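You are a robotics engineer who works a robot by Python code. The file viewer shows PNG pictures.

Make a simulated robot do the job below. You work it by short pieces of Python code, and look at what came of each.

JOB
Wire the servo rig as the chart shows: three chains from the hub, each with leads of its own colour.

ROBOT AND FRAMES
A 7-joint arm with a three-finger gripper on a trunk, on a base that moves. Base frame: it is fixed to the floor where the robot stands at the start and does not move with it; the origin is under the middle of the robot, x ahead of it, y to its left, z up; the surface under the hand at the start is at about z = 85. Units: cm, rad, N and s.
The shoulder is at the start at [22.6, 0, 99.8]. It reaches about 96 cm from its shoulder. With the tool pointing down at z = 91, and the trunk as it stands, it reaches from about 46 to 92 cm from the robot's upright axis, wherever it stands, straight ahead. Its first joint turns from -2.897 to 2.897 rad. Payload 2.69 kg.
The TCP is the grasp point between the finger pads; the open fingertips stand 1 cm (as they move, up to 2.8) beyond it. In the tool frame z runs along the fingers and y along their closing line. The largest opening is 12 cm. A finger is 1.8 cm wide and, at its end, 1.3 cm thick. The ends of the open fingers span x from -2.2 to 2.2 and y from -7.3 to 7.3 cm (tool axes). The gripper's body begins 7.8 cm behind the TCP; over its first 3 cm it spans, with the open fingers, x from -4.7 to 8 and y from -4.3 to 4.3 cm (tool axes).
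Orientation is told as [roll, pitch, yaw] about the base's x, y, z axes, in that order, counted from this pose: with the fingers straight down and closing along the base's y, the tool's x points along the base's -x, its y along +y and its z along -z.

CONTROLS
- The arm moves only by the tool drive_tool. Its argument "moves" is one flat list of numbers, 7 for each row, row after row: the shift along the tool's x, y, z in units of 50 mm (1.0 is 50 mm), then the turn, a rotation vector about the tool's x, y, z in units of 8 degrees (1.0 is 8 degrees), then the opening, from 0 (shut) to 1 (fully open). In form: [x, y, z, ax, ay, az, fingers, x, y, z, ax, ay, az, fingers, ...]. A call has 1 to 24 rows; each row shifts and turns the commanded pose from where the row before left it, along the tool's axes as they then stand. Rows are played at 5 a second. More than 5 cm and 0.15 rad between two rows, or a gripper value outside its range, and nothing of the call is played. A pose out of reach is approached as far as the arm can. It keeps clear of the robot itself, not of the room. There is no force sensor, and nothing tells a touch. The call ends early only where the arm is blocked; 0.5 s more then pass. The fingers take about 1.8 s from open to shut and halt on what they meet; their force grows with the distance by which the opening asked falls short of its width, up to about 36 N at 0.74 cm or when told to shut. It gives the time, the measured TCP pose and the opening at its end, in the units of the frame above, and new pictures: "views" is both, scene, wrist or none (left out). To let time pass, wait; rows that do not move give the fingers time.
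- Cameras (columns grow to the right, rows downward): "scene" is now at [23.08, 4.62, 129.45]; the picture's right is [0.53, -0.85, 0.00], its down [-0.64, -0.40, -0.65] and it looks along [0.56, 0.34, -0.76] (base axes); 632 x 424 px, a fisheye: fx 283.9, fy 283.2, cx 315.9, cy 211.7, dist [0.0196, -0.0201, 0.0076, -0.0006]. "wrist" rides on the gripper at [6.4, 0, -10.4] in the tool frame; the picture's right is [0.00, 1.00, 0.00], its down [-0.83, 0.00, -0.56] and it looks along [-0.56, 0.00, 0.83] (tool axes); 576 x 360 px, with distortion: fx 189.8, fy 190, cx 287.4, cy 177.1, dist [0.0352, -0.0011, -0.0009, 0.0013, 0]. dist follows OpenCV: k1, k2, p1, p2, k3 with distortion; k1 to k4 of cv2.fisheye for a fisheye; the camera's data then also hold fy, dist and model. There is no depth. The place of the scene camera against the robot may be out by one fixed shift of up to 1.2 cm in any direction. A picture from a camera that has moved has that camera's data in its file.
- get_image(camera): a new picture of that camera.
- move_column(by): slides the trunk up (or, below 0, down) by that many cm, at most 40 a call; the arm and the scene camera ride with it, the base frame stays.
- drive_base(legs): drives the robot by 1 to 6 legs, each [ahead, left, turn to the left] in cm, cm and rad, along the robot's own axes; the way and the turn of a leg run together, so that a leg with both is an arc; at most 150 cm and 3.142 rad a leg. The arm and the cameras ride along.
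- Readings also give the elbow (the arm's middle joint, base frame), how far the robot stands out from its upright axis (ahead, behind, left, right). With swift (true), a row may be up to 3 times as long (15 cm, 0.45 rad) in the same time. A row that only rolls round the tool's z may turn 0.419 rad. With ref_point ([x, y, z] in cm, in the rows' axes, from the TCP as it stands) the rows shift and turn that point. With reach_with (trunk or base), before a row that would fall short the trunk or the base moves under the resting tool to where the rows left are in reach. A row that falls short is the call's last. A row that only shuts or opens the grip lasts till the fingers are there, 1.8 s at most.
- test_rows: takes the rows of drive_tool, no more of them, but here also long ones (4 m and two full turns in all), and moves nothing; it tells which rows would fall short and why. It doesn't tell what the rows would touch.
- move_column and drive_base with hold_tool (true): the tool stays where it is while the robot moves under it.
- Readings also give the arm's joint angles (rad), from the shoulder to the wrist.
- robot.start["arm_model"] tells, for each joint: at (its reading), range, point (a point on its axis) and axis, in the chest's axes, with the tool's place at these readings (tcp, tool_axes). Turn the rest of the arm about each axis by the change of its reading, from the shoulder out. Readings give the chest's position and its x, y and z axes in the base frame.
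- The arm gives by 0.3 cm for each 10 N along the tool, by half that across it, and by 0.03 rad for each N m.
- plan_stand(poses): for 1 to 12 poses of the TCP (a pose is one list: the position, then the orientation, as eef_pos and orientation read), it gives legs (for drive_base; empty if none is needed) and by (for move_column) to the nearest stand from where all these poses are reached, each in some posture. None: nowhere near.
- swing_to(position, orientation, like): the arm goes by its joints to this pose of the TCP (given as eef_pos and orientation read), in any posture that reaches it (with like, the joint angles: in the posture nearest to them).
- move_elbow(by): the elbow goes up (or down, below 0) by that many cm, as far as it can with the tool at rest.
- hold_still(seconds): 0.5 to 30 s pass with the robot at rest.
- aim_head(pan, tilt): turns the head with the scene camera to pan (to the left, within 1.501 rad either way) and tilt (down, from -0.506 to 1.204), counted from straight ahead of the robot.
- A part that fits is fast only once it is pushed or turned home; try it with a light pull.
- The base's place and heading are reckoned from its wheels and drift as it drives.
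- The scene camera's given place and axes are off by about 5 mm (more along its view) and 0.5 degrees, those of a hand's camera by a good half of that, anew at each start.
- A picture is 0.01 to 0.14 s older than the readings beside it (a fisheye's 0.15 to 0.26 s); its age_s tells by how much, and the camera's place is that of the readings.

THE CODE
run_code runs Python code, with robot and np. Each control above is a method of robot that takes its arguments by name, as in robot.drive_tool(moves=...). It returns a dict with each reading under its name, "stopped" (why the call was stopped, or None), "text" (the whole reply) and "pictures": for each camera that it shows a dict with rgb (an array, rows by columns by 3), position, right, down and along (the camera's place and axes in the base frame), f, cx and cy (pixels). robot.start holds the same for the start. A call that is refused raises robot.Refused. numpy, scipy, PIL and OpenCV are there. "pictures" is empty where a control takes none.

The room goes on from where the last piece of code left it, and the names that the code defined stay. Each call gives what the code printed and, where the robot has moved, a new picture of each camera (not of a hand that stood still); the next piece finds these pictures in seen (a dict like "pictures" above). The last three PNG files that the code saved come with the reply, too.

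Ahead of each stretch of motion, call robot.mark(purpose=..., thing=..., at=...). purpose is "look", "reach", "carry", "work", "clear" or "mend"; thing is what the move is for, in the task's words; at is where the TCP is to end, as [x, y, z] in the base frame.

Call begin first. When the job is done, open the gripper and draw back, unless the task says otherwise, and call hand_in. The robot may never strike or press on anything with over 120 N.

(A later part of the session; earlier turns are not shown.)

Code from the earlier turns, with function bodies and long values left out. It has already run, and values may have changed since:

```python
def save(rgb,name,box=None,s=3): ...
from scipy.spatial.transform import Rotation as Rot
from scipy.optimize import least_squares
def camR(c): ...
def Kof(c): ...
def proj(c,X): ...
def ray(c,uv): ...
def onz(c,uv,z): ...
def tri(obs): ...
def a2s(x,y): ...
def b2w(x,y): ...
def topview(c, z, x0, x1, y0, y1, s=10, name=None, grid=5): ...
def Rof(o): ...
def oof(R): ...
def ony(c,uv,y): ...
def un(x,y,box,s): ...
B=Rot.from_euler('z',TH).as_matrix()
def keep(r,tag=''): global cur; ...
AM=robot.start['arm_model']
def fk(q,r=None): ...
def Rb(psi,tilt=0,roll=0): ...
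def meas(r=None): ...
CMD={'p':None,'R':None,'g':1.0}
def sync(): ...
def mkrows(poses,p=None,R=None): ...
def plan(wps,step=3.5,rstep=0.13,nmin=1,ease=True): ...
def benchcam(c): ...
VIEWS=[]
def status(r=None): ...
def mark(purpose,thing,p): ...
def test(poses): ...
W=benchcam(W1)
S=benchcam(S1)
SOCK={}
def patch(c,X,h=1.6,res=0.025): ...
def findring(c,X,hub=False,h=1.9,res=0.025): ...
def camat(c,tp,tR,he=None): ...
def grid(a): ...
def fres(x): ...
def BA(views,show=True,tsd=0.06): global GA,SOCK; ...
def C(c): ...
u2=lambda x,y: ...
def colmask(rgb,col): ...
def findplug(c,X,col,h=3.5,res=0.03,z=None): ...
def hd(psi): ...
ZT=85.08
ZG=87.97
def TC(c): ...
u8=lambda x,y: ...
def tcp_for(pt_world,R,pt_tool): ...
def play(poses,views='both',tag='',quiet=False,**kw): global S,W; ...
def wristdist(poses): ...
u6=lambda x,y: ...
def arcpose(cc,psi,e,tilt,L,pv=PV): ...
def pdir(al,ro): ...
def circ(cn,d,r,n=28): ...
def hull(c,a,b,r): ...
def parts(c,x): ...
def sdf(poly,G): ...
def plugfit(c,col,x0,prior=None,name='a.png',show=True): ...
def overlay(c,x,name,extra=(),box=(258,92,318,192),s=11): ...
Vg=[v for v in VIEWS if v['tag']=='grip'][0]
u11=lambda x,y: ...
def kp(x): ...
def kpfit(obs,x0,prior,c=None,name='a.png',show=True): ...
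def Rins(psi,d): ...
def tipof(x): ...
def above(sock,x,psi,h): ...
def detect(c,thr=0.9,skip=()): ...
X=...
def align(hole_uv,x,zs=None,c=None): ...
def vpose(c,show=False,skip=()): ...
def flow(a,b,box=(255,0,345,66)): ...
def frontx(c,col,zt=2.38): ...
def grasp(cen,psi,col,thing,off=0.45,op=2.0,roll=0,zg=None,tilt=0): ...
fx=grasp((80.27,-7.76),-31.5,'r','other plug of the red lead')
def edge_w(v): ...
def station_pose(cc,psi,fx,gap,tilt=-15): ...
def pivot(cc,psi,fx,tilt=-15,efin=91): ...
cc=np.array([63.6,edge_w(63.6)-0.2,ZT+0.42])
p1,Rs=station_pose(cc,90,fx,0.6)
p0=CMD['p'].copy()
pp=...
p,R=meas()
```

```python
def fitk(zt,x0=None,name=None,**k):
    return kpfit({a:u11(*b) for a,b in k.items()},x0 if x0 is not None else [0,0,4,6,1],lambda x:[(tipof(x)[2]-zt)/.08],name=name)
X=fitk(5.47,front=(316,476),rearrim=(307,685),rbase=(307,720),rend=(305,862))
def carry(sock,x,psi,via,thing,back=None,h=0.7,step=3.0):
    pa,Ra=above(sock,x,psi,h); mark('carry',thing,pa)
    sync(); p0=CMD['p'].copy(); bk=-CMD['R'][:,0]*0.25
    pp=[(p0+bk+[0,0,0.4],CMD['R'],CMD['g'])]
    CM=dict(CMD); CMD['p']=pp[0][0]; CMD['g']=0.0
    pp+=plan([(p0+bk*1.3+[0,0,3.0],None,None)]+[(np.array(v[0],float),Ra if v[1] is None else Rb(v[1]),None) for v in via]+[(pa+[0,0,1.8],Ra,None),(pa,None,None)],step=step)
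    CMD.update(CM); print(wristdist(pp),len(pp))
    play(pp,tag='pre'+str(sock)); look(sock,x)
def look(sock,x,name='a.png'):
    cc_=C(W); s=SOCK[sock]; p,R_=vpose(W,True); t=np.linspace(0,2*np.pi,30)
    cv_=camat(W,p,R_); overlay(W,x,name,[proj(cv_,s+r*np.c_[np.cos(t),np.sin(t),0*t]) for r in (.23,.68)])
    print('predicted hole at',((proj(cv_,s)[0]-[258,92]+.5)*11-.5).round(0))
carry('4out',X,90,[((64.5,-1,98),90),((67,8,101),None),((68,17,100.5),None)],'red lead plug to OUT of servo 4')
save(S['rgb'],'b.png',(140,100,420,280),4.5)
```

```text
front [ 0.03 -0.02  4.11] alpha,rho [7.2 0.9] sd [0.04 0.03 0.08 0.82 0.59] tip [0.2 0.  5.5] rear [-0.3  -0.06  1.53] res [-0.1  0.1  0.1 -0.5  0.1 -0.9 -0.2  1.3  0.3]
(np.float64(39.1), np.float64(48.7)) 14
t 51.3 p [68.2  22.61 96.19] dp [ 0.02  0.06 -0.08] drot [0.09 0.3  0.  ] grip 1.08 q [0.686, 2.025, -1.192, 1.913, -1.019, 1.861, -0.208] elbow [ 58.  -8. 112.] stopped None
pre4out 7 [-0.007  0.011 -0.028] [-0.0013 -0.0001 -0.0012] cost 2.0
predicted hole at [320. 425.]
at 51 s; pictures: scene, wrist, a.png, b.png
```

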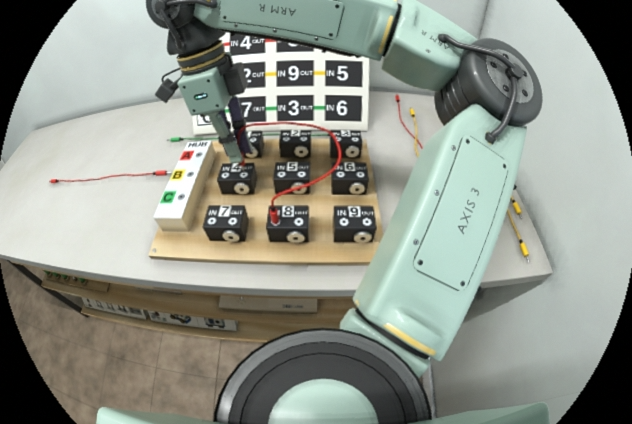

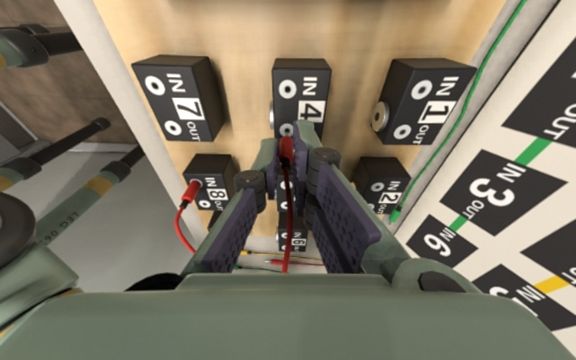

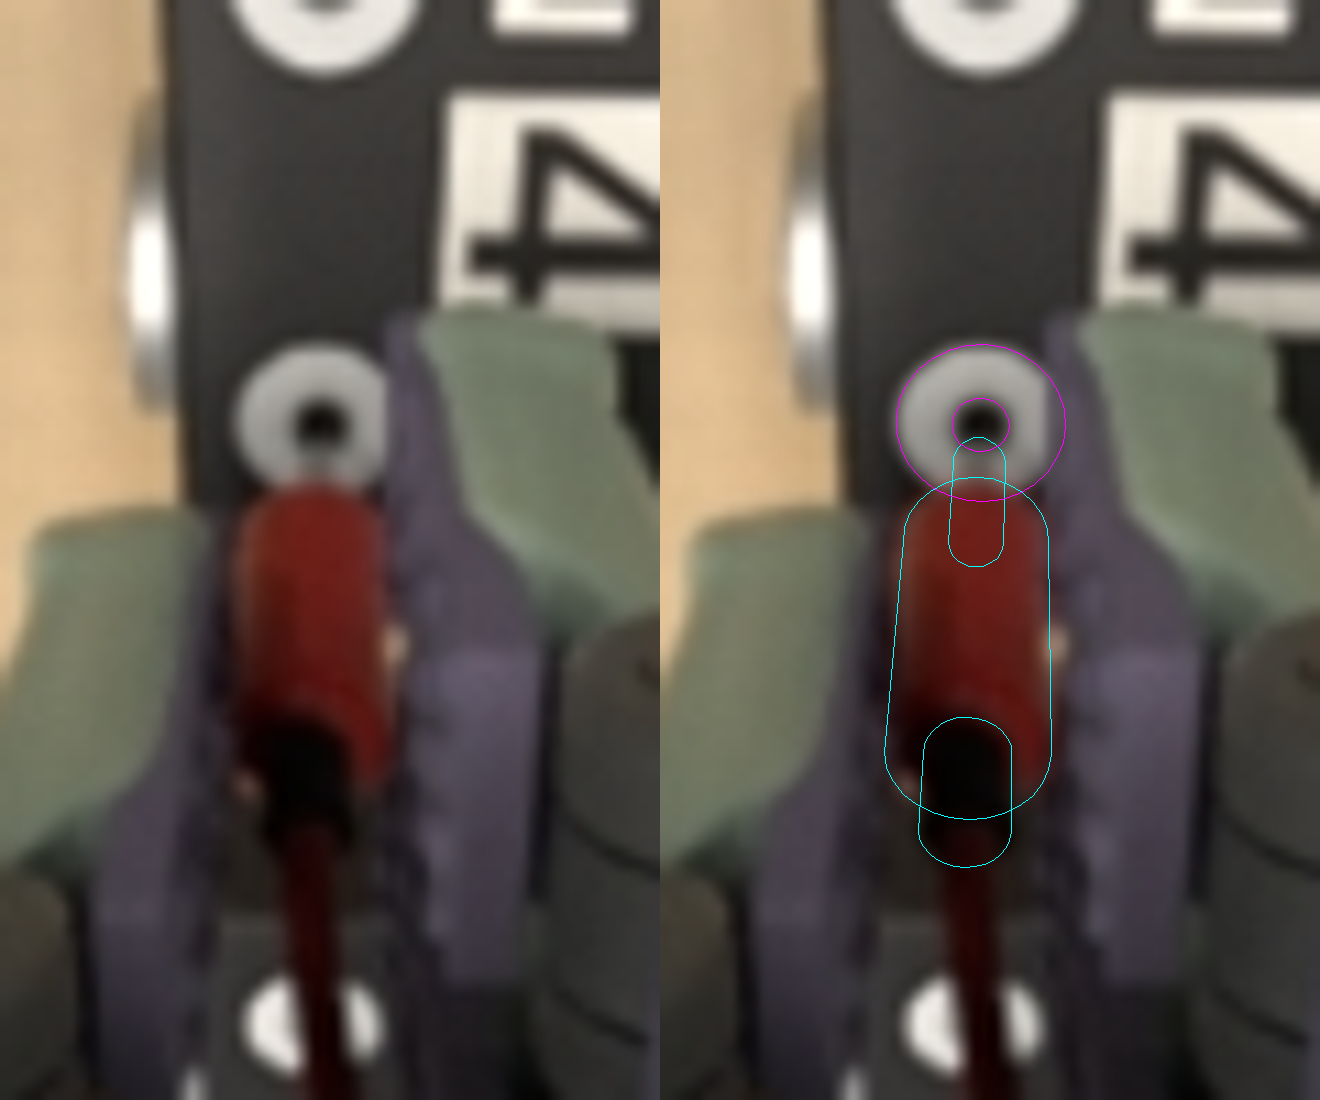

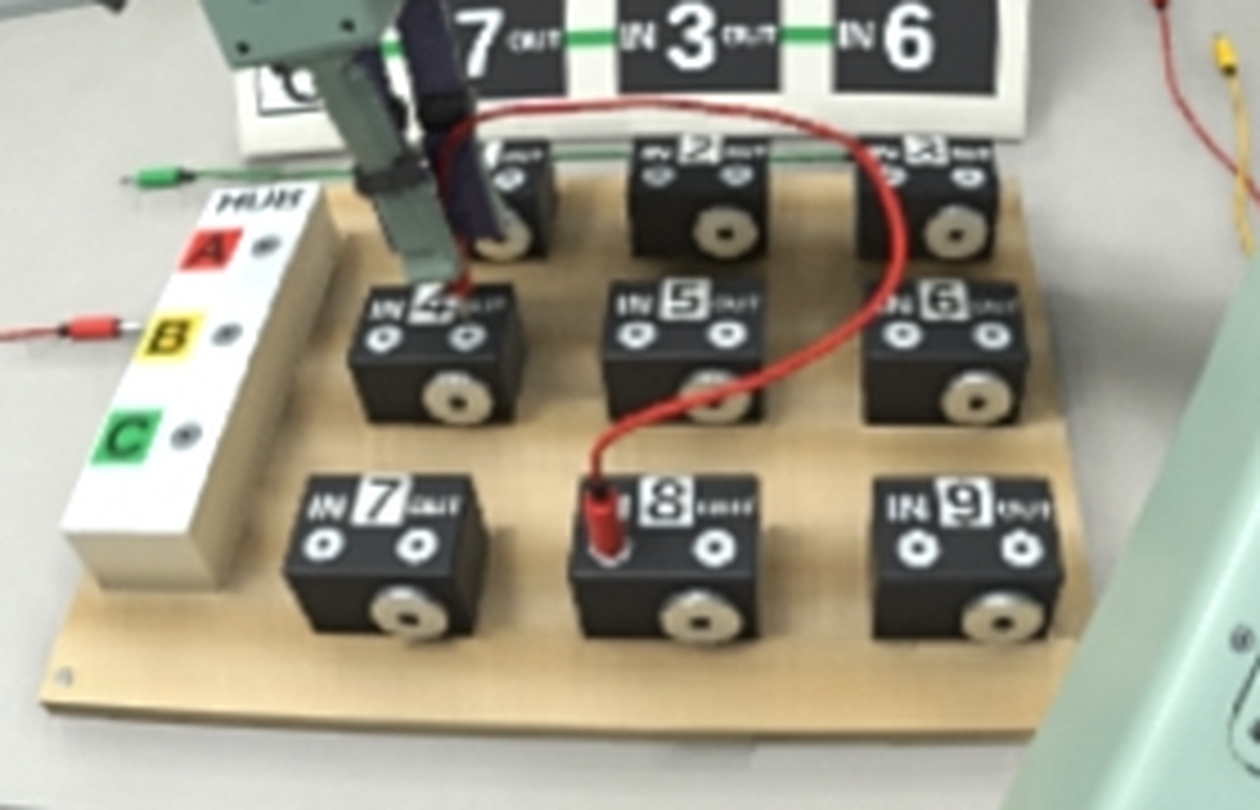

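```python
X=fitk(5.47,X,front=(316,483),rearrim=(307,687),rbase=(307,721),rend=(307,860))
def insert(sock,x,thing,corr=(0,0)):
    global BIAS
    p,R_=vpose(W); t=p+R_@tipof(x); d=SOCK[sock]-t; d[:2]+=corr; print('move',d.round(2),'lean',np.degrees((R_@pdir(x[3],x[4]))[:2]).round(1))
    BIAS=meas()[0][2]-CMD['p'][2]; R=CMD['R']; p0=CMD['p']+np.r_[d[:2],0]; zm=p0[2]+d[2]   # commanded z with the tip at the mouth
    mark('work',thing,np.r_[p0[:2],zm-1.4])
    P=lambda z:(np.r_[p0[:2],z],R,0.0)
    play([P(zm+0.35),P(zm+0.05),P(zm-0.25),P(zm-0.6)],tag='in1',views='wrist')
    p,R_=vpose(W); t=p+R_@tipof(x); lag=meas()[0][2]-CMD['p'][2]-BIAS; print('tip rel',(t-SOCK[sock]).round(2),'lag',round(lag,2))
    if t[2]>SOCK[sock][2]-0.22: look(sock,x); raise RuntimeError('not entered')
    play([P(zm-1.1),P(zm-1.6),P(zm-2.1),P(zm-2.15)],tag='in2',views='wrist')
    p,R_=vpose(W); t=p+R_@tipof(x); zs=meas()[0][2]; print('seated tip rel',(t-SOCK[sock]).round(2),'press N',round((zs-CMD['p'][2]-BIAS)*33)); look(sock,x,'a.png')
    play([P(zs-BIAS+0.13)],tag='pull',views='wrist')
    p2,R2=vpose(W); print('rise at pull',(p2+R2@tipof(x)-t).round(3)[2]); CMD['zn']=zs-BIAS
insert('4out',X,'red lead plug into OUT of servo 4')
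```

```text
front [-0.03 -0.02  4.11] alpha,rho [6.  0.7] sd [0.04 0.03 0.08 0.8  0.59] tip [ 0.11 -0.01  5.51] rear [-0.31 -0.06  1.53] res [-0.1  0.2  0.3 -0.9  0.3 -0.9 -0.4  1.7  0.5]
move [ 0.   -0.   -0.59] lean [-0.2 -0.9]
t 52.3 p [68.14 22.7  95.11] dp [-0.04  0.15  0.04] drot [0.44 0.3  0.06] grip 1.08 q [0.684, 2.011, -1.211, 1.929, -1.033, 1.843, -0.204] elbow [ 58.  -8. 111.] stopped None
tip rel [ 0.03  0.06 -0.5 ] lag 0.11
t 53.2 p [68.06 22.76 94.48] dp [-0.13  0.21  0.96] drot [-0.23  0.02  0.18] grip 1.08 q [0.684, 2.005, -1.222, 1.946, -1.049, 1.831, -0.195] elbow [ 59.  -9. 111.] stopped None
seated tip rel [ 0.03  0.06 -1.13] press N 34
in2 9 [ 0.128 -0.06  -0.048] [-0.0004 -0.001   0.0018] cost 12.0
predicted hole at [312. 542.]
t 53.7 p [68.09 22.75 94.49] dp [-0.1  0.2 -0.2] drot [0.15 0.13 0.  ] grip 1.08 q [0.686, 2.007, -1.218, 1.943, -1.042, 1.834, -0.197] elbow [ 59.  -9. 111.] stopped None
rise at pull 0.013
at 54 s; pictures: scene, wrist, a.png
```

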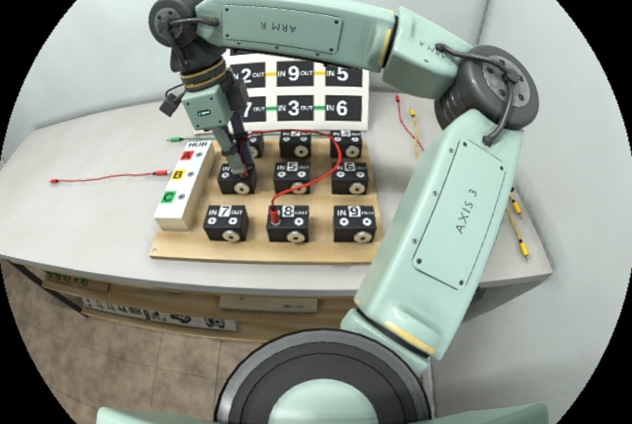

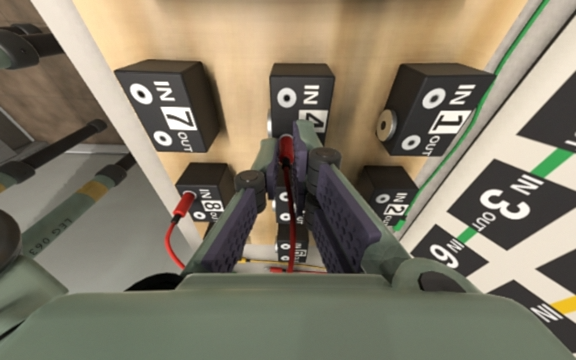

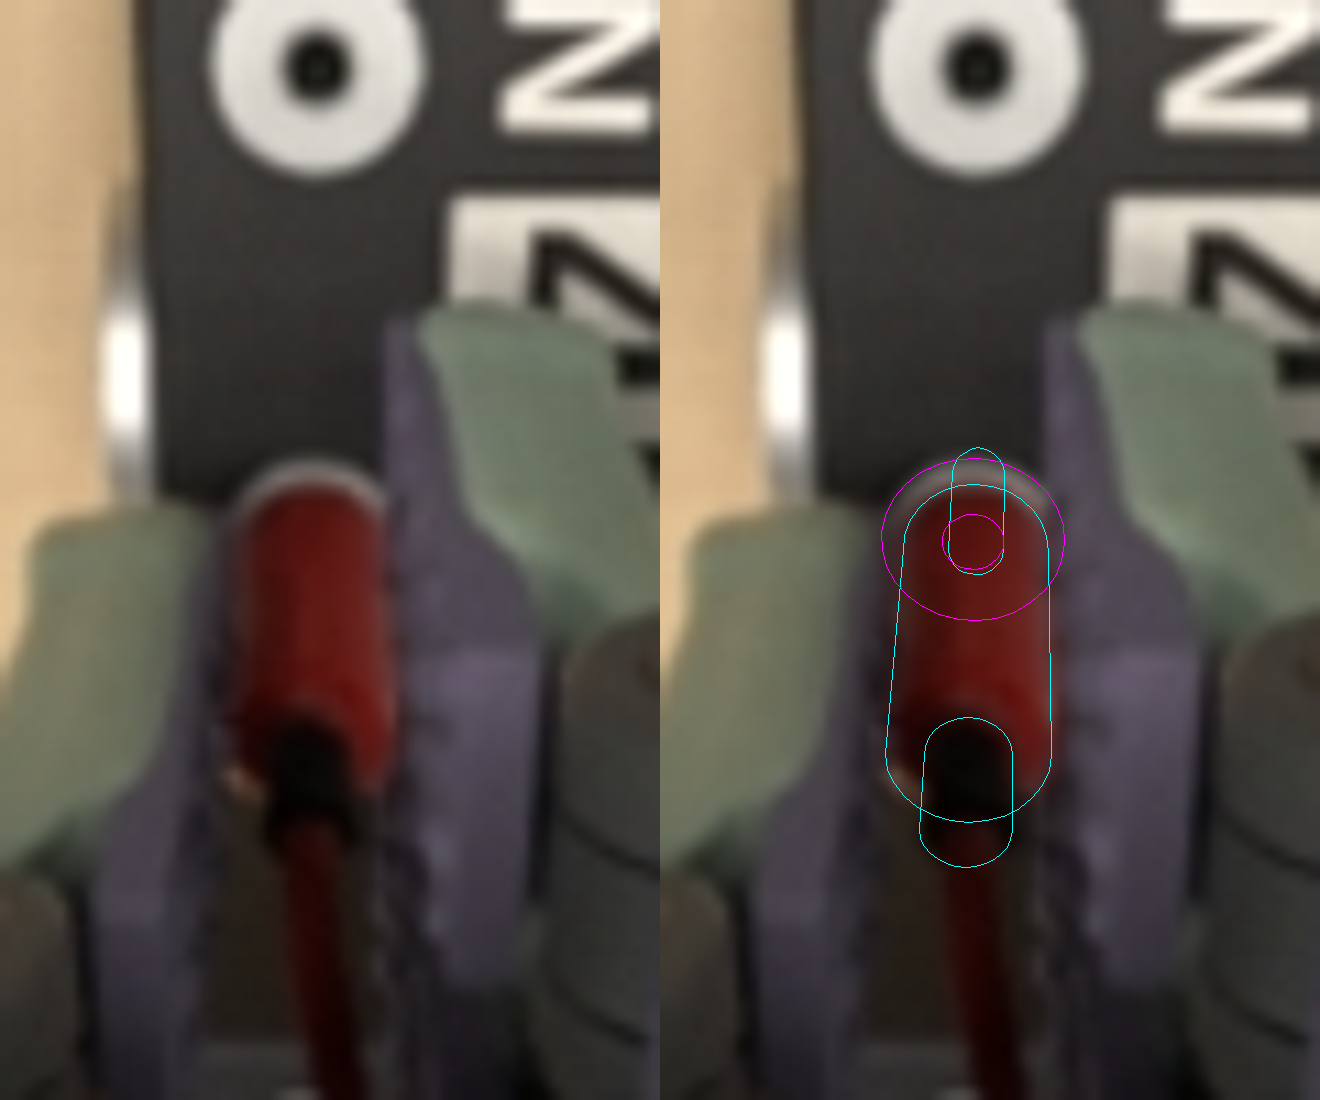

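```python
for v in VIEWS:
    if v['tag'] in ('in2','pull3','re1','re2','pull'):
        a=np.asarray(v['rgb'],float)[130:144,286:289].mean(1)
        print(v['tag'],'G',a[:,1].round().astype(int),'R-G',(a[:,0]-a[:,1]).round().astype(int))
save(W['rgb'],'a.png',(160,165,230,235),12)
r=robot.get_image(camera='scene'); S=benchcam(r['pictures']['scene']); save(S['rgb'],'b.png',(215,140,305,235),11)
```

```text
in2 G [35 33 32 29 34 64 81 41 15 15 17 18 18 17] R-G [ 3  2  2  3  3  5 15 32 48 58 62 63 64 64]
pull G [34 34 32 31 36 65 78 40 15 15 16 16 16 16] R-G [ 1  1  2  1  2  5 15 30 46 55 59 62 63 64]
pull3 G [34 32 30 36 67 98 90 43 17 18 18 18 17 16] R-G [ 2  3  3  2  2  5 15 32 48 58 62 64 65 65]
re1 G [55 46 36 33 34 32 30 46 83 90 52 21 15 15] R-G [ 3  3  2  2  2  2  2  2  4 11 26 44 58 66]
re2 G [37 46 36 30 30 30 29 29 44 69 44 18 14 14] R-G [ 3  3  2  2  1  1  1  2  3  9 22 38 50 57]
in2 G [38 38 37 55 94 98 53 24 20 20 21 21 22 23] R-G [ 2  2  2  3  7 17 34 51 61 65 67 69 69 71]
pull G [ 41  40  37  57 101 104  54  23  21  20  21  22  22  24] R-G [ 2  3  3  3  6 16 34 52 62 67 68 69 70 71]
at 54 s; pictures: a.png, b.png
```

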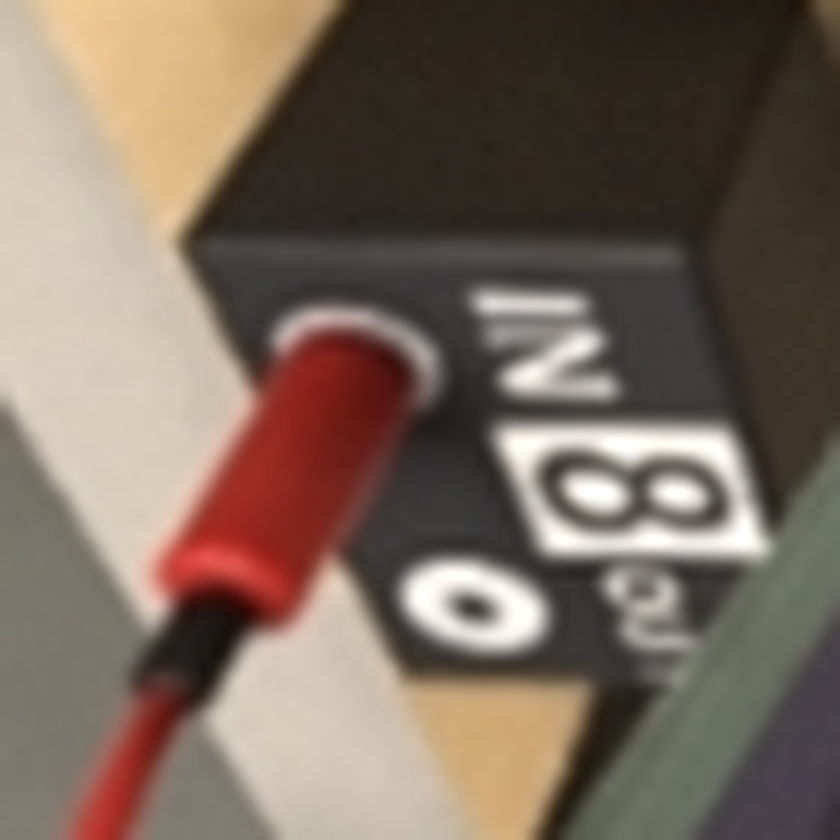

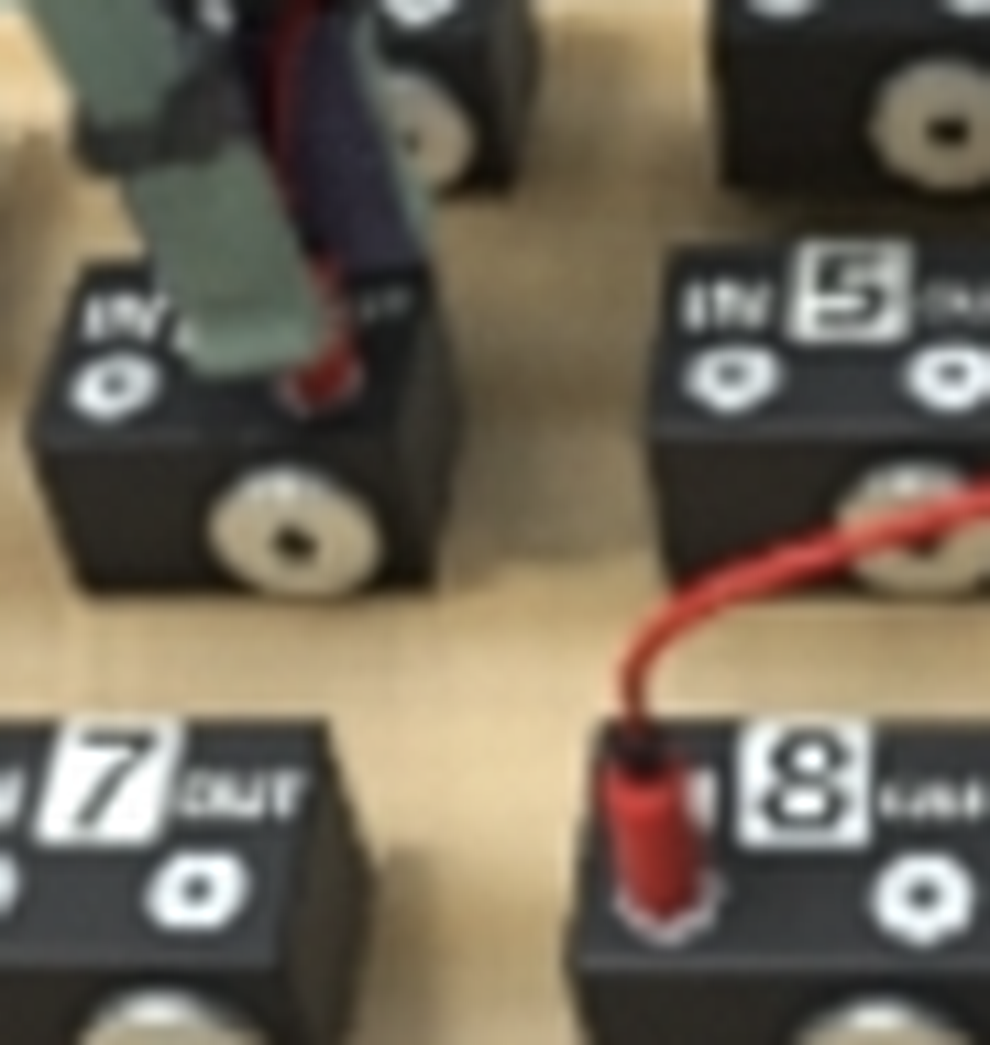

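```python
def seatinfo(sock,x):
    p,R_=vpose(W); t=p+R_@tipof(x); a=np.asarray(W['rgb'],float)[130:144,286:289].mean(1)
    print('tip rel',(t-SOCK[sock]).round(2),'G',a[:,1].round().astype(int)); return t
R=CMD['R']; p0=CMD['p']+[-0.1,0.15,0]; zn=CMD['zn']
P=lambda z,d=(0,0):(np.r_[p0[:2]+d,z],R,0.0)
play([P(zn-0.3),P(zn-0.8),P(zn-0.85)],tag='in3',views='wrist'); seatinfo('4out',X); look('4out',X)
```

```text
t 54.4 p [68.03 22.79 94.48] dp [-0.05  0.09  0.77] drot [-0.42 -0.1   0.01] grip 1.08 q [0.682, 2.007, -1.222, 1.946, -1.049, 1.833, -0.192] elbow [ 58.  -8. 111.] stopped None
tip rel [ 0.02  0.07 -1.13] G [ 42  40  38  53  91 101  56  23  21  20  21  22  23  24]
in3 8 [ 0.128 -0.058 -0.047] [-0.001  -0.0006 -0.0031] cost 9.2
predicted hole at [314. 544.]
at 54 s; pictures: scene, wrist, a.png
```

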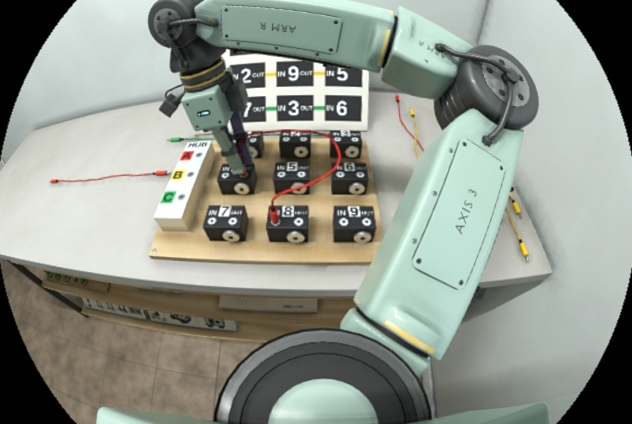

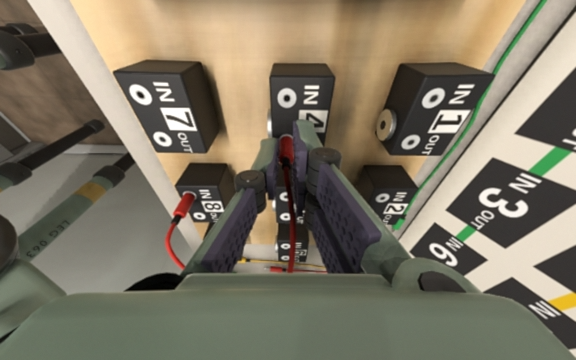

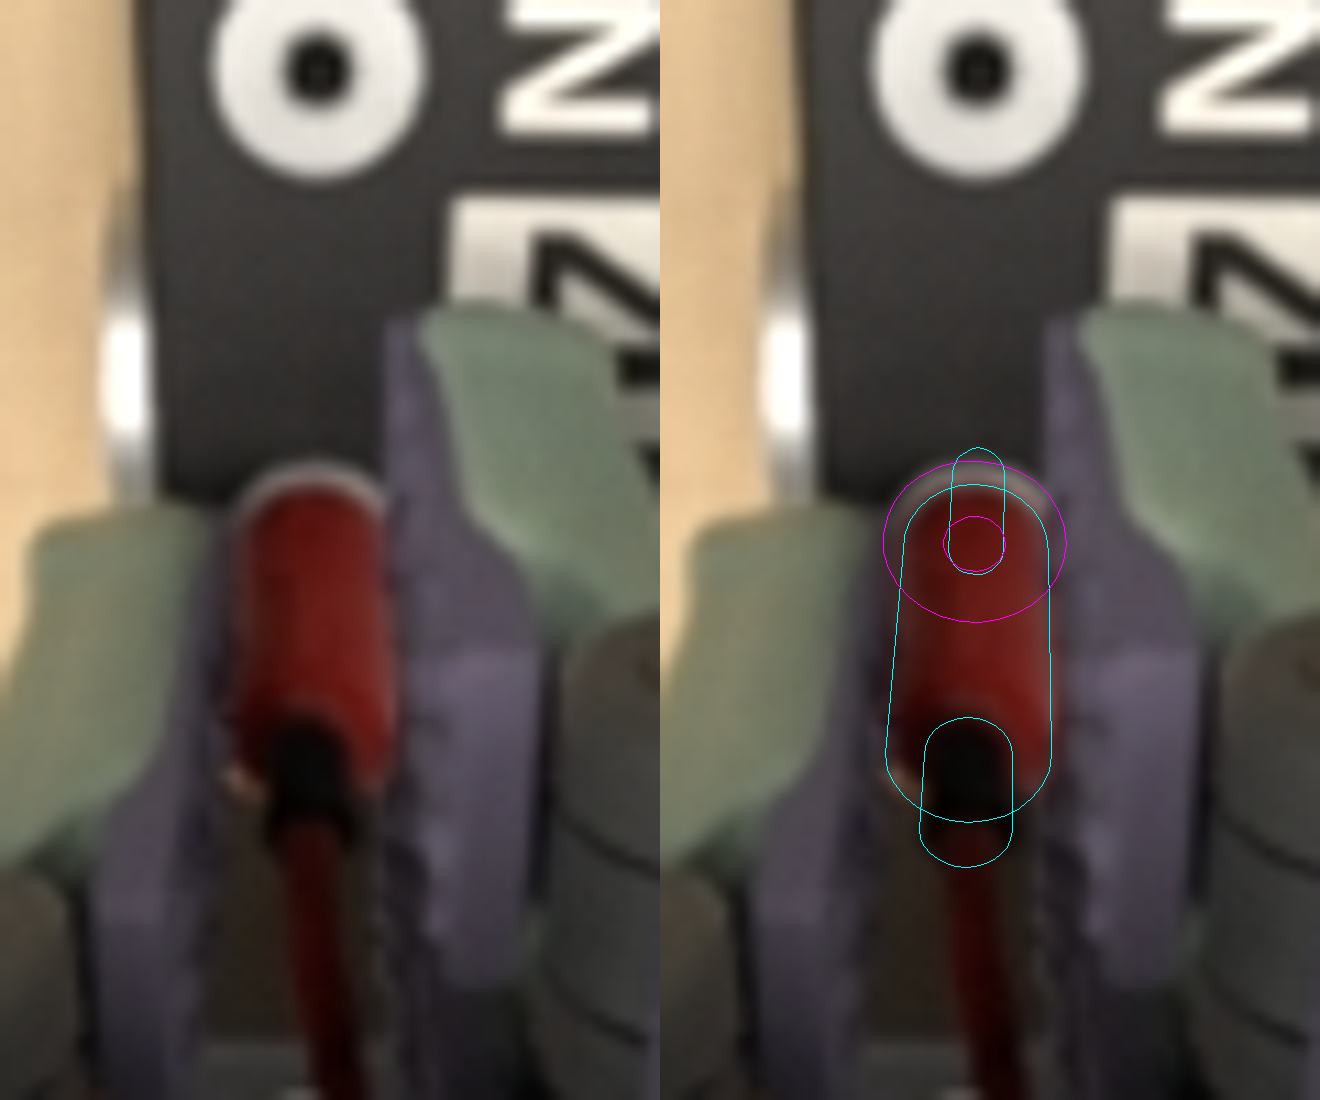

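```python
play([P(zn),(np.r_[p0[:2],zn],R,1.6/12)],tag='rg0',views='wrist'); seatinfo('4out',X); overlay(W,X,'a.png')
play([P(zn)],tag='rg1',views='wrist'); seatinfo('4out',X)
play([P(zn-0.35),P(zn-0.7),P(zn-0.72)],tag='rg2',views='wrist'); seatinfo('4out',X); look('4out',X,'b.png')
```

```text
t 55.1 p [67.99 22.79 94.55] dp [-0.09  0.09 -0.01] drot [-0.   -0.22 -0.27] grip 1.56 q [0.682, 2.009, -1.22, 1.944, -1.042, 1.836, -0.197] elbow [ 59.  -8. 111.] stopped None
tip rel [-0.09  0.13 -1.13] G [34 35 32 33 58 90 63 27 17 18 17 18 19 18]
t 55.9 p [68.04 22.78 94.54] dp [-0.04  0.07 -0.02] drot [ 0.01  0.24 -0.17] grip 1.13 q [0.686, 2.005, -1.216, 1.946, -1.044, 1.833, -0.197] elbow [ 59.  -9. 111.] stopped None
tip rel [-0.05  0.15 -1.12] G [41 39 37 35 58 98 85 41 18 18 19 19 20 20]
t 56.6 p [68.04 22.79 94.53] dp [-0.04  0.08  0.69] drot [-0.16  0.01 -0.16] grip 1.13 q [0.682, 2.005, -1.222, 1.946, -1.047, 1.833, -0.197] elbow [ 59.  -8. 111.] stopped None
tip rel [-0.04  0.16 -1.13] G [35 34 32 31 50 85 78 39 19 19 19 20 20 20]
rg2 7 [ 0.069  0.015 -0.095] [-0.0005 -0.0029  0.0009] cost 5.5
predicted hole at [322. 553.]
at 57 s; pictures: scene, wrist, a.png, b.png
```

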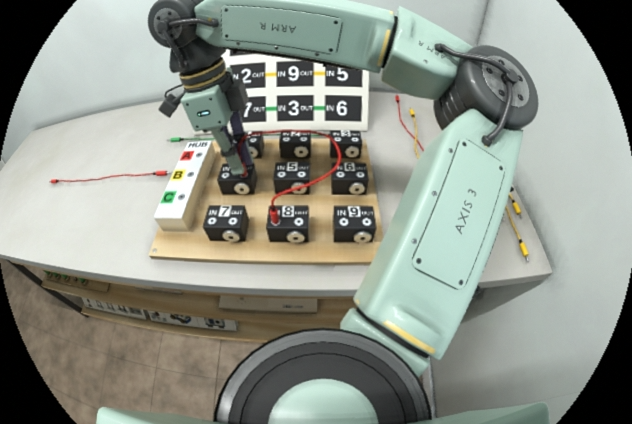

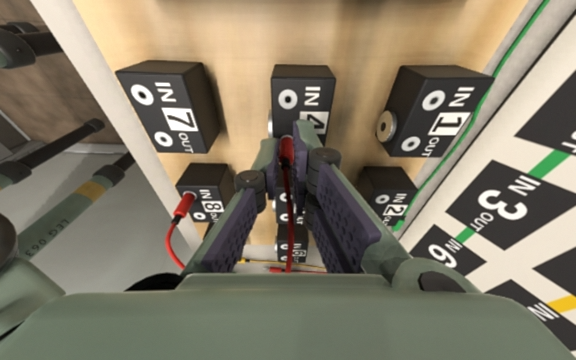

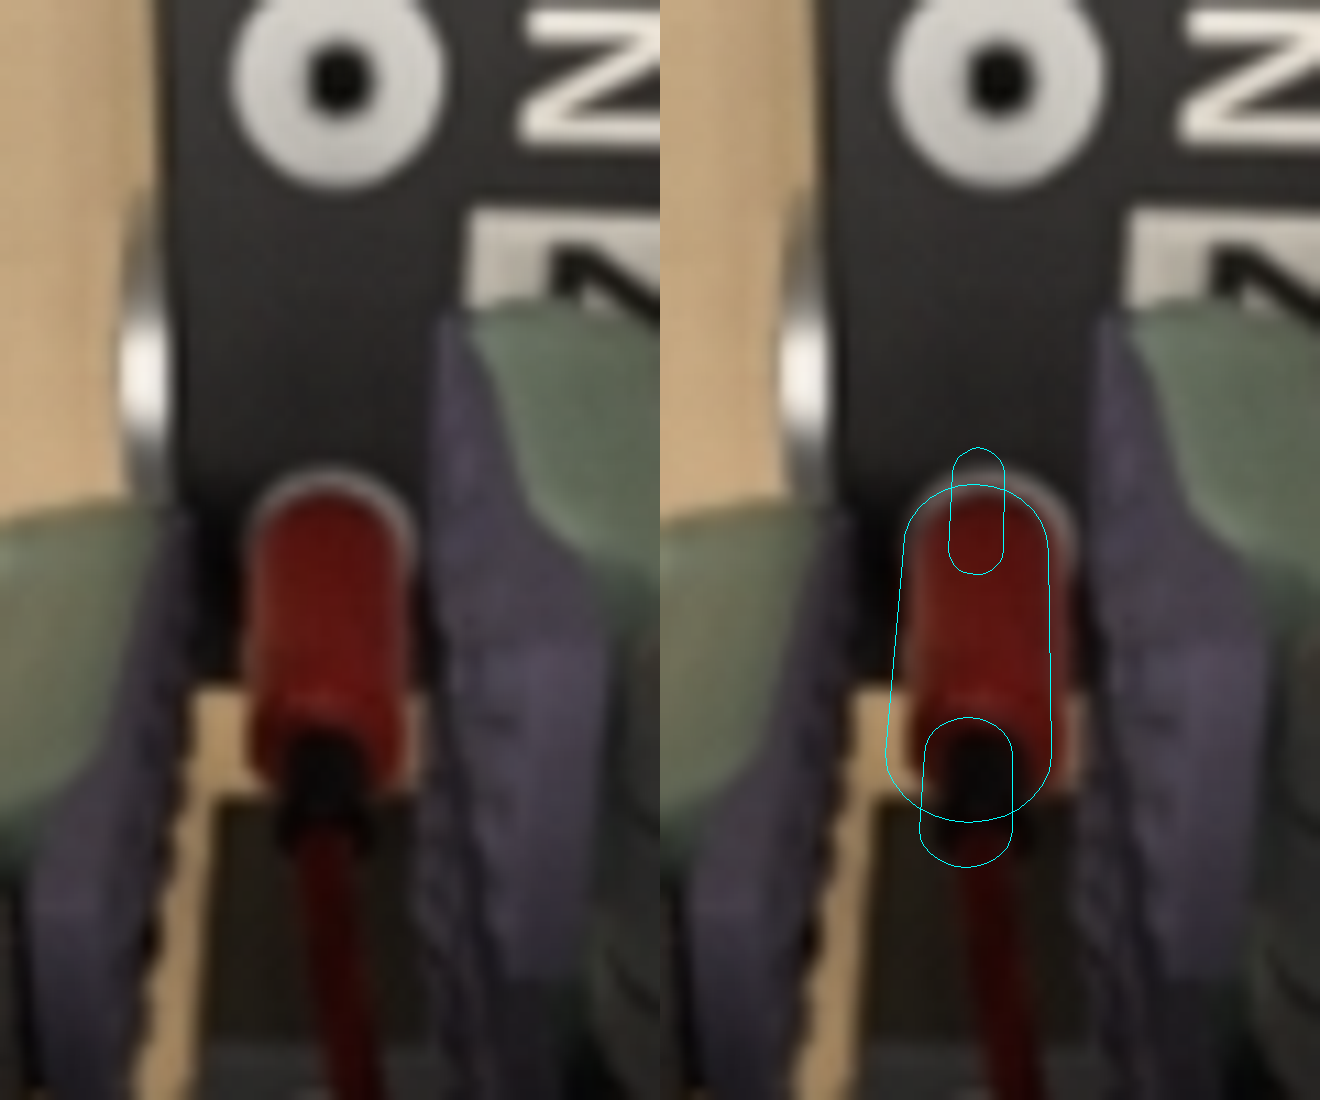

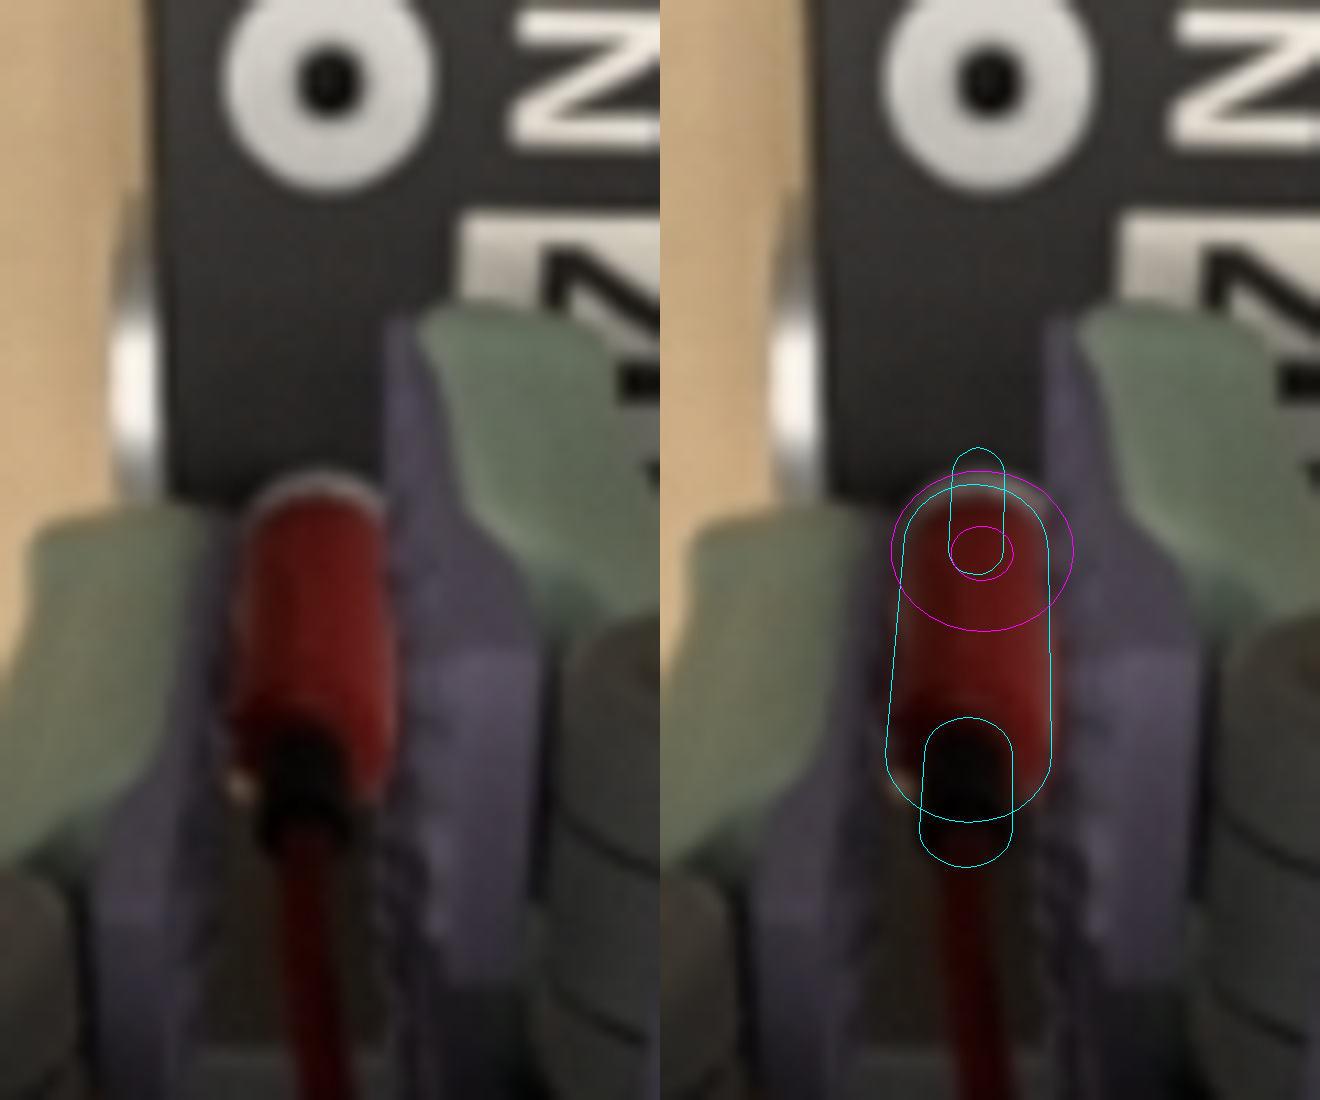

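```python
def release(thing,op=2.2,up=9.0,then=(),tag='up',dxy=(0,0)):
    R=CMD['R']; p=CMD['p'].copy(); p[2]=CMD['zn']; mark('clear',thing,p+[0,0,up])
    play([(p,R,0.0),(p,R,op/12)],views='none',quiet=True); sync()
    p=CMD['p'].copy()
    play(plan([(p+[0,0,up*0.5],None,None),(p+[dxy[0],dxy[1],up],None,None)]+list(then),step=3.0),tag=tag)
def ik(p,R,q0,fix=None):
    lo,hi=np.array(AM['range']).T
    def res(q):
        Pk,Rk=fk(q); out=np.r_[Pk[-1]@B-p,30*Rot.from_matrix(R.T@B.T@Rk).as_rotvec()]
        return np.r_[out,(q[fix[0]]-fix[1])*10] if fix else np.r_[out,0.01*(q-q0)]
    s=least_squares(res,np.clip(q0,lo+1e-3,hi-1e-3),bounds=(lo,hi)); return s.x,np.linalg.norm(s.fun[:6])
for psi,q7 in ((-90,2.9),(270,-2.9)):
  for q2 in (1.6,1.8,2.0,2.1,2.16):
    q0=np.array(cur['joint angles']);q0[6]=q7;q0[0]=0.2;q0[3]=1.6
    q,e=ik(np.array([74.3,43.9,88]),Rb(psi),q0,(1,q2)); print(psi,q.round(2),round(e,2),(fk(q)[0][3]@B).round(0))
release('red lead plug')
save(S['rgb'],'b.png',(140,90,420,270),4.5); save(W['rgb'],'a.png',None,2.2)
```

```text
-90 [ 0.02  1.6  -1.16  1.47 -1.58  1.98  3.  ] 0.95 [68. 12. 97.]
-90 [ 0.1   1.82 -1.41  1.49 -1.33  1.75  3.  ] 0.34 [ 67.   9. 104.]
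-90 [ 0.11  2.   -1.6   1.5  -1.14  1.58  2.96] 0.0 [ 65.   9. 110.]
-90 [ 0.1   2.1  -1.71  1.5  -1.03  1.49  2.91] 0.0 [ 63.  10. 113.]
-90 [ 0.09  2.16 -1.78  1.5  -0.96  1.44  2.88] 0.0 [ 62.  10. 114.]
270 [ 0.05  1.59 -1.16  1.64 -1.56  1.98 -3.  ] 5.06 [68. 11. 97.]
270 [ 0.09  1.68 -1.25  1.64 -1.48  1.87 -3.  ] 5.18 [ 67.  10. 100.]
270 [ 0.11  1.78 -1.35  1.65 -1.4   1.77 -3.  ] 5.5 [ 67.   9. 103.]
270 [ 0.12  1.83 -1.39  1.66 -1.36  1.72 -3.  ] 5.71 [ 66.   8. 105.]
270 [ 0.13  1.86 -1.42  1.67 -1.34  1.69 -3.  ] 5.86 [ 66.   8. 106.]
t 58.6 p [ 67.9   22.57 103.47] dp [-0.14 -0.23 -0.06] drot [0.01 0.06 0.06] grip 2.14 q [0.663, 2.112, -1.108, 1.765, -0.944, 1.976, -0.255] elbow [ 57.  -7. 115.] stopped None
at 59 s; pictures: scene, wrist, b.png, a.png
```

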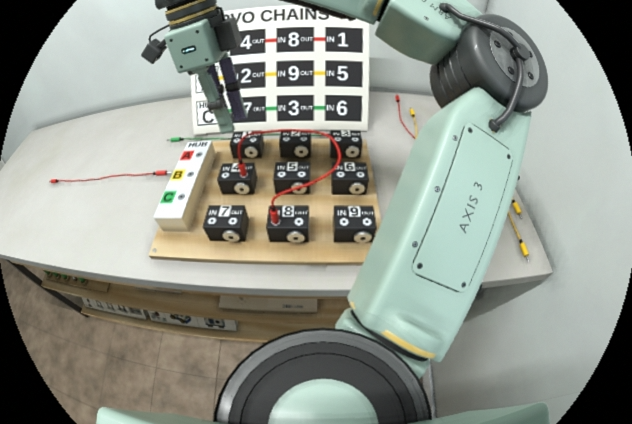

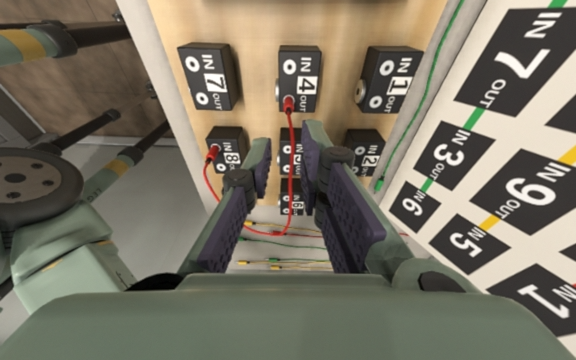

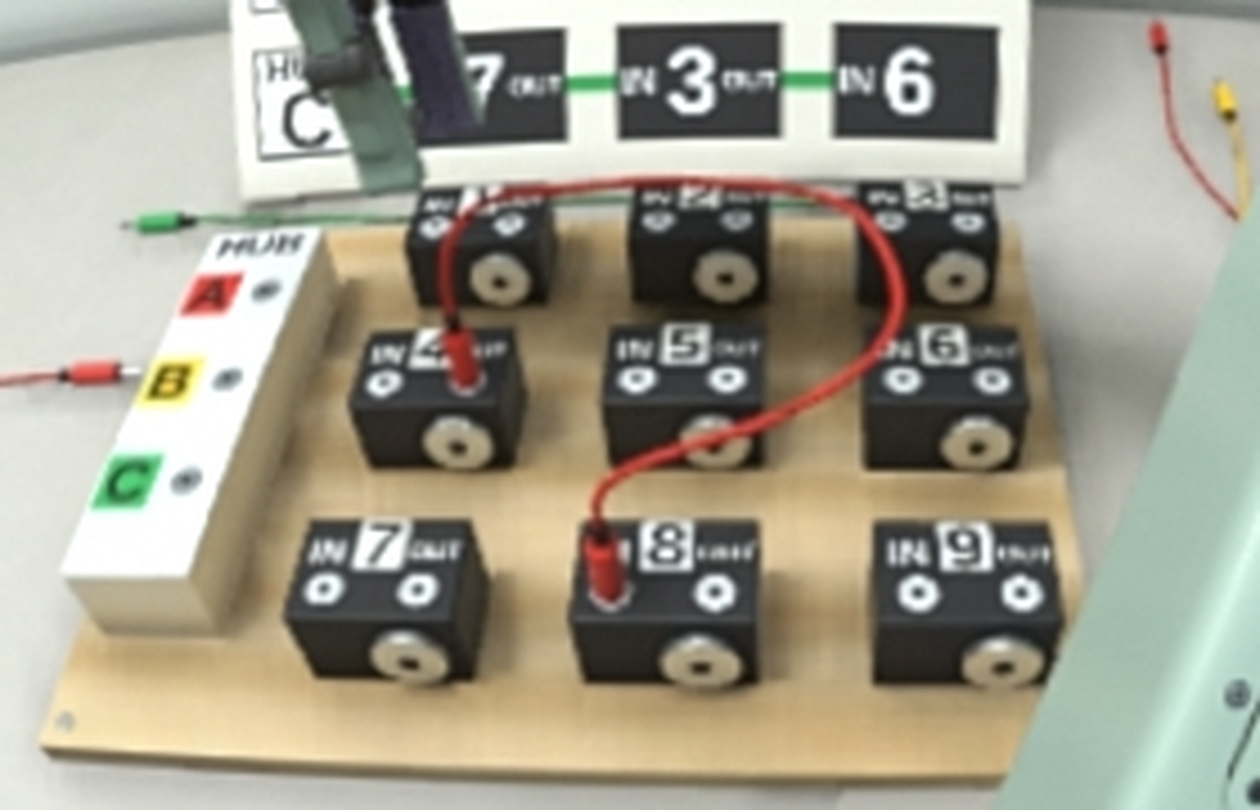

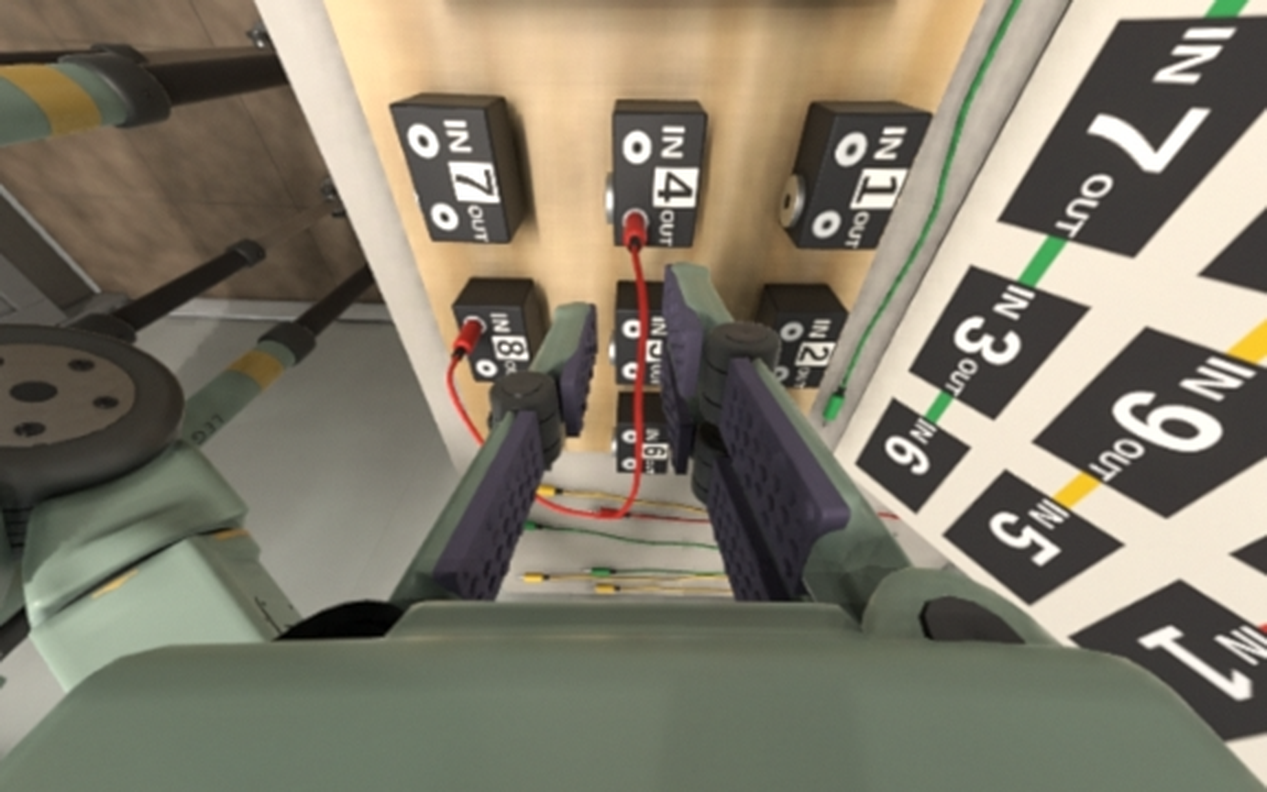

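```python
def chk(p,R,q7=2.8):
    out=[]
    for q2 in (1.9,2.05,2.15):
        q0=np.array(cur['joint angles']);q0[6]=q7;q0[0]=0.3;q0[3]=1.6
        q,e=ik(np.array(p,float),R,q0,(1,q2)); out.append((q[[1,3,5,6]].round(2).tolist(),round(e,2)))
    print(np.round(p,1),out)
def left_w(v): return 37.9-0.006*(v-54)
chk([74.3,43.9,88],Rb(-88))
chk(*station_pose([82.3,37.95,85.5],-88,1.87,0))
chk([82.3,37.95,90.7],Rb(-88))
chk(*station_pose([54.8,38.1,85.5],-88,1.87,0))
chk(*above('4in',X,-85,1))
chk(*above('4in',X,-85,6))
c0=C(VIEWS[0]); print(findplug(c0,(74.3,43.4,85.62),'r'),findplug(c0,(86.3,44.2,85.62),'g'),findplug(c0,(74,83,85.62),'r',h=6))
print(onz(c0,[b2w(808,86),b2w(770,477)],86.15))
pp=plan([((71,34,102),Rb(20),None),((74,43,96),Rb(-70),None),((74.3,43.9,92),Rb(-88),None),((74.3,43.9,88),None,None),station_pose([82.3,37.95,85.5],-88,1.87,0)+(None,),((75,33,101),Rb(-85),None),above('4in',X,-85,1)+(None,)],rstep=0.14); test(pp)
```

```text
[74.3 43.9 88. ] [([1.9, 1.5, 1.67, 2.96], np.float64(0.0)), ([2.05, 1.5, 1.53, 2.9], np.float64(0.0)), ([2.15, 1.5, 1.45, 2.85], np.float64(0.0))]
[82.2 40.3 88.6] [([1.9, 1.43, 1.43, 2.7], np.float64(0.0)), ([2.05, 1.43, 1.3, 2.62], np.float64(0.0)), ([2.15, 1.43, 1.22, 2.56], np.float64(0.0))]
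[82.3 38.  90.7] [([1.9, 1.31, 1.75, 2.71], np.float64(0.0)), ([2.05, 1.31, 1.61, 2.66], np.float64(0.0)), ([2.15, 1.31, 1.52, 2.6], np.float64(0.0))]
[54.7 40.5 88.6] [([2.16, 2.17, 1.09, 3.0], np.float64(5.22)), ([2.16, 2.17, 1.09, 3.0], np.float64(5.22)), ([2.16, 2.17, 1.09, 3.0], np.float64(5.22))]
[68.1 25.  96.6] [([1.9, 1.95, 1.76, 2.88], np.float64(0.0)), ([2.05, 1.95, 1.62, 2.79], np.float64(0.0)), ([2.15, 1.95, 1.53, 2.73], np.float64(0.0))]
[ 68.1  25.  101.6] [([1.9, 1.85, 1.9, 2.91], np.float64(0.0)), ([2.05, 1.85, 1.75, 2.81], np.float64(0.0)), ([2.15, 1.85, 1.66, 2.73], np.float64(0.0))]
(array([74.29589332, 43.23085476, 85.62      ]), np.float64(88.47783294690925), np.float64(2.5309750409652723), np.float64(1.0692294972679979)) (array([86.20547773, 44.01590381, 85.62      ]), np.float64(86.95315102118307), np.float64(2.366907861039338), np.float64(1.1352051154427634)) (array([74.52165234, 82.50876352, 85.62      ]), np.float64(86.08644533421885), np.float64(3.0266663125125297), np.float64(1.031859527908317))
[[53.83089736 37.86507068 86.15      ]
 [83.49049967 37.67461551 86.15      ]]
every row is in reach
at 59 s; pictures: scene, wrist
```

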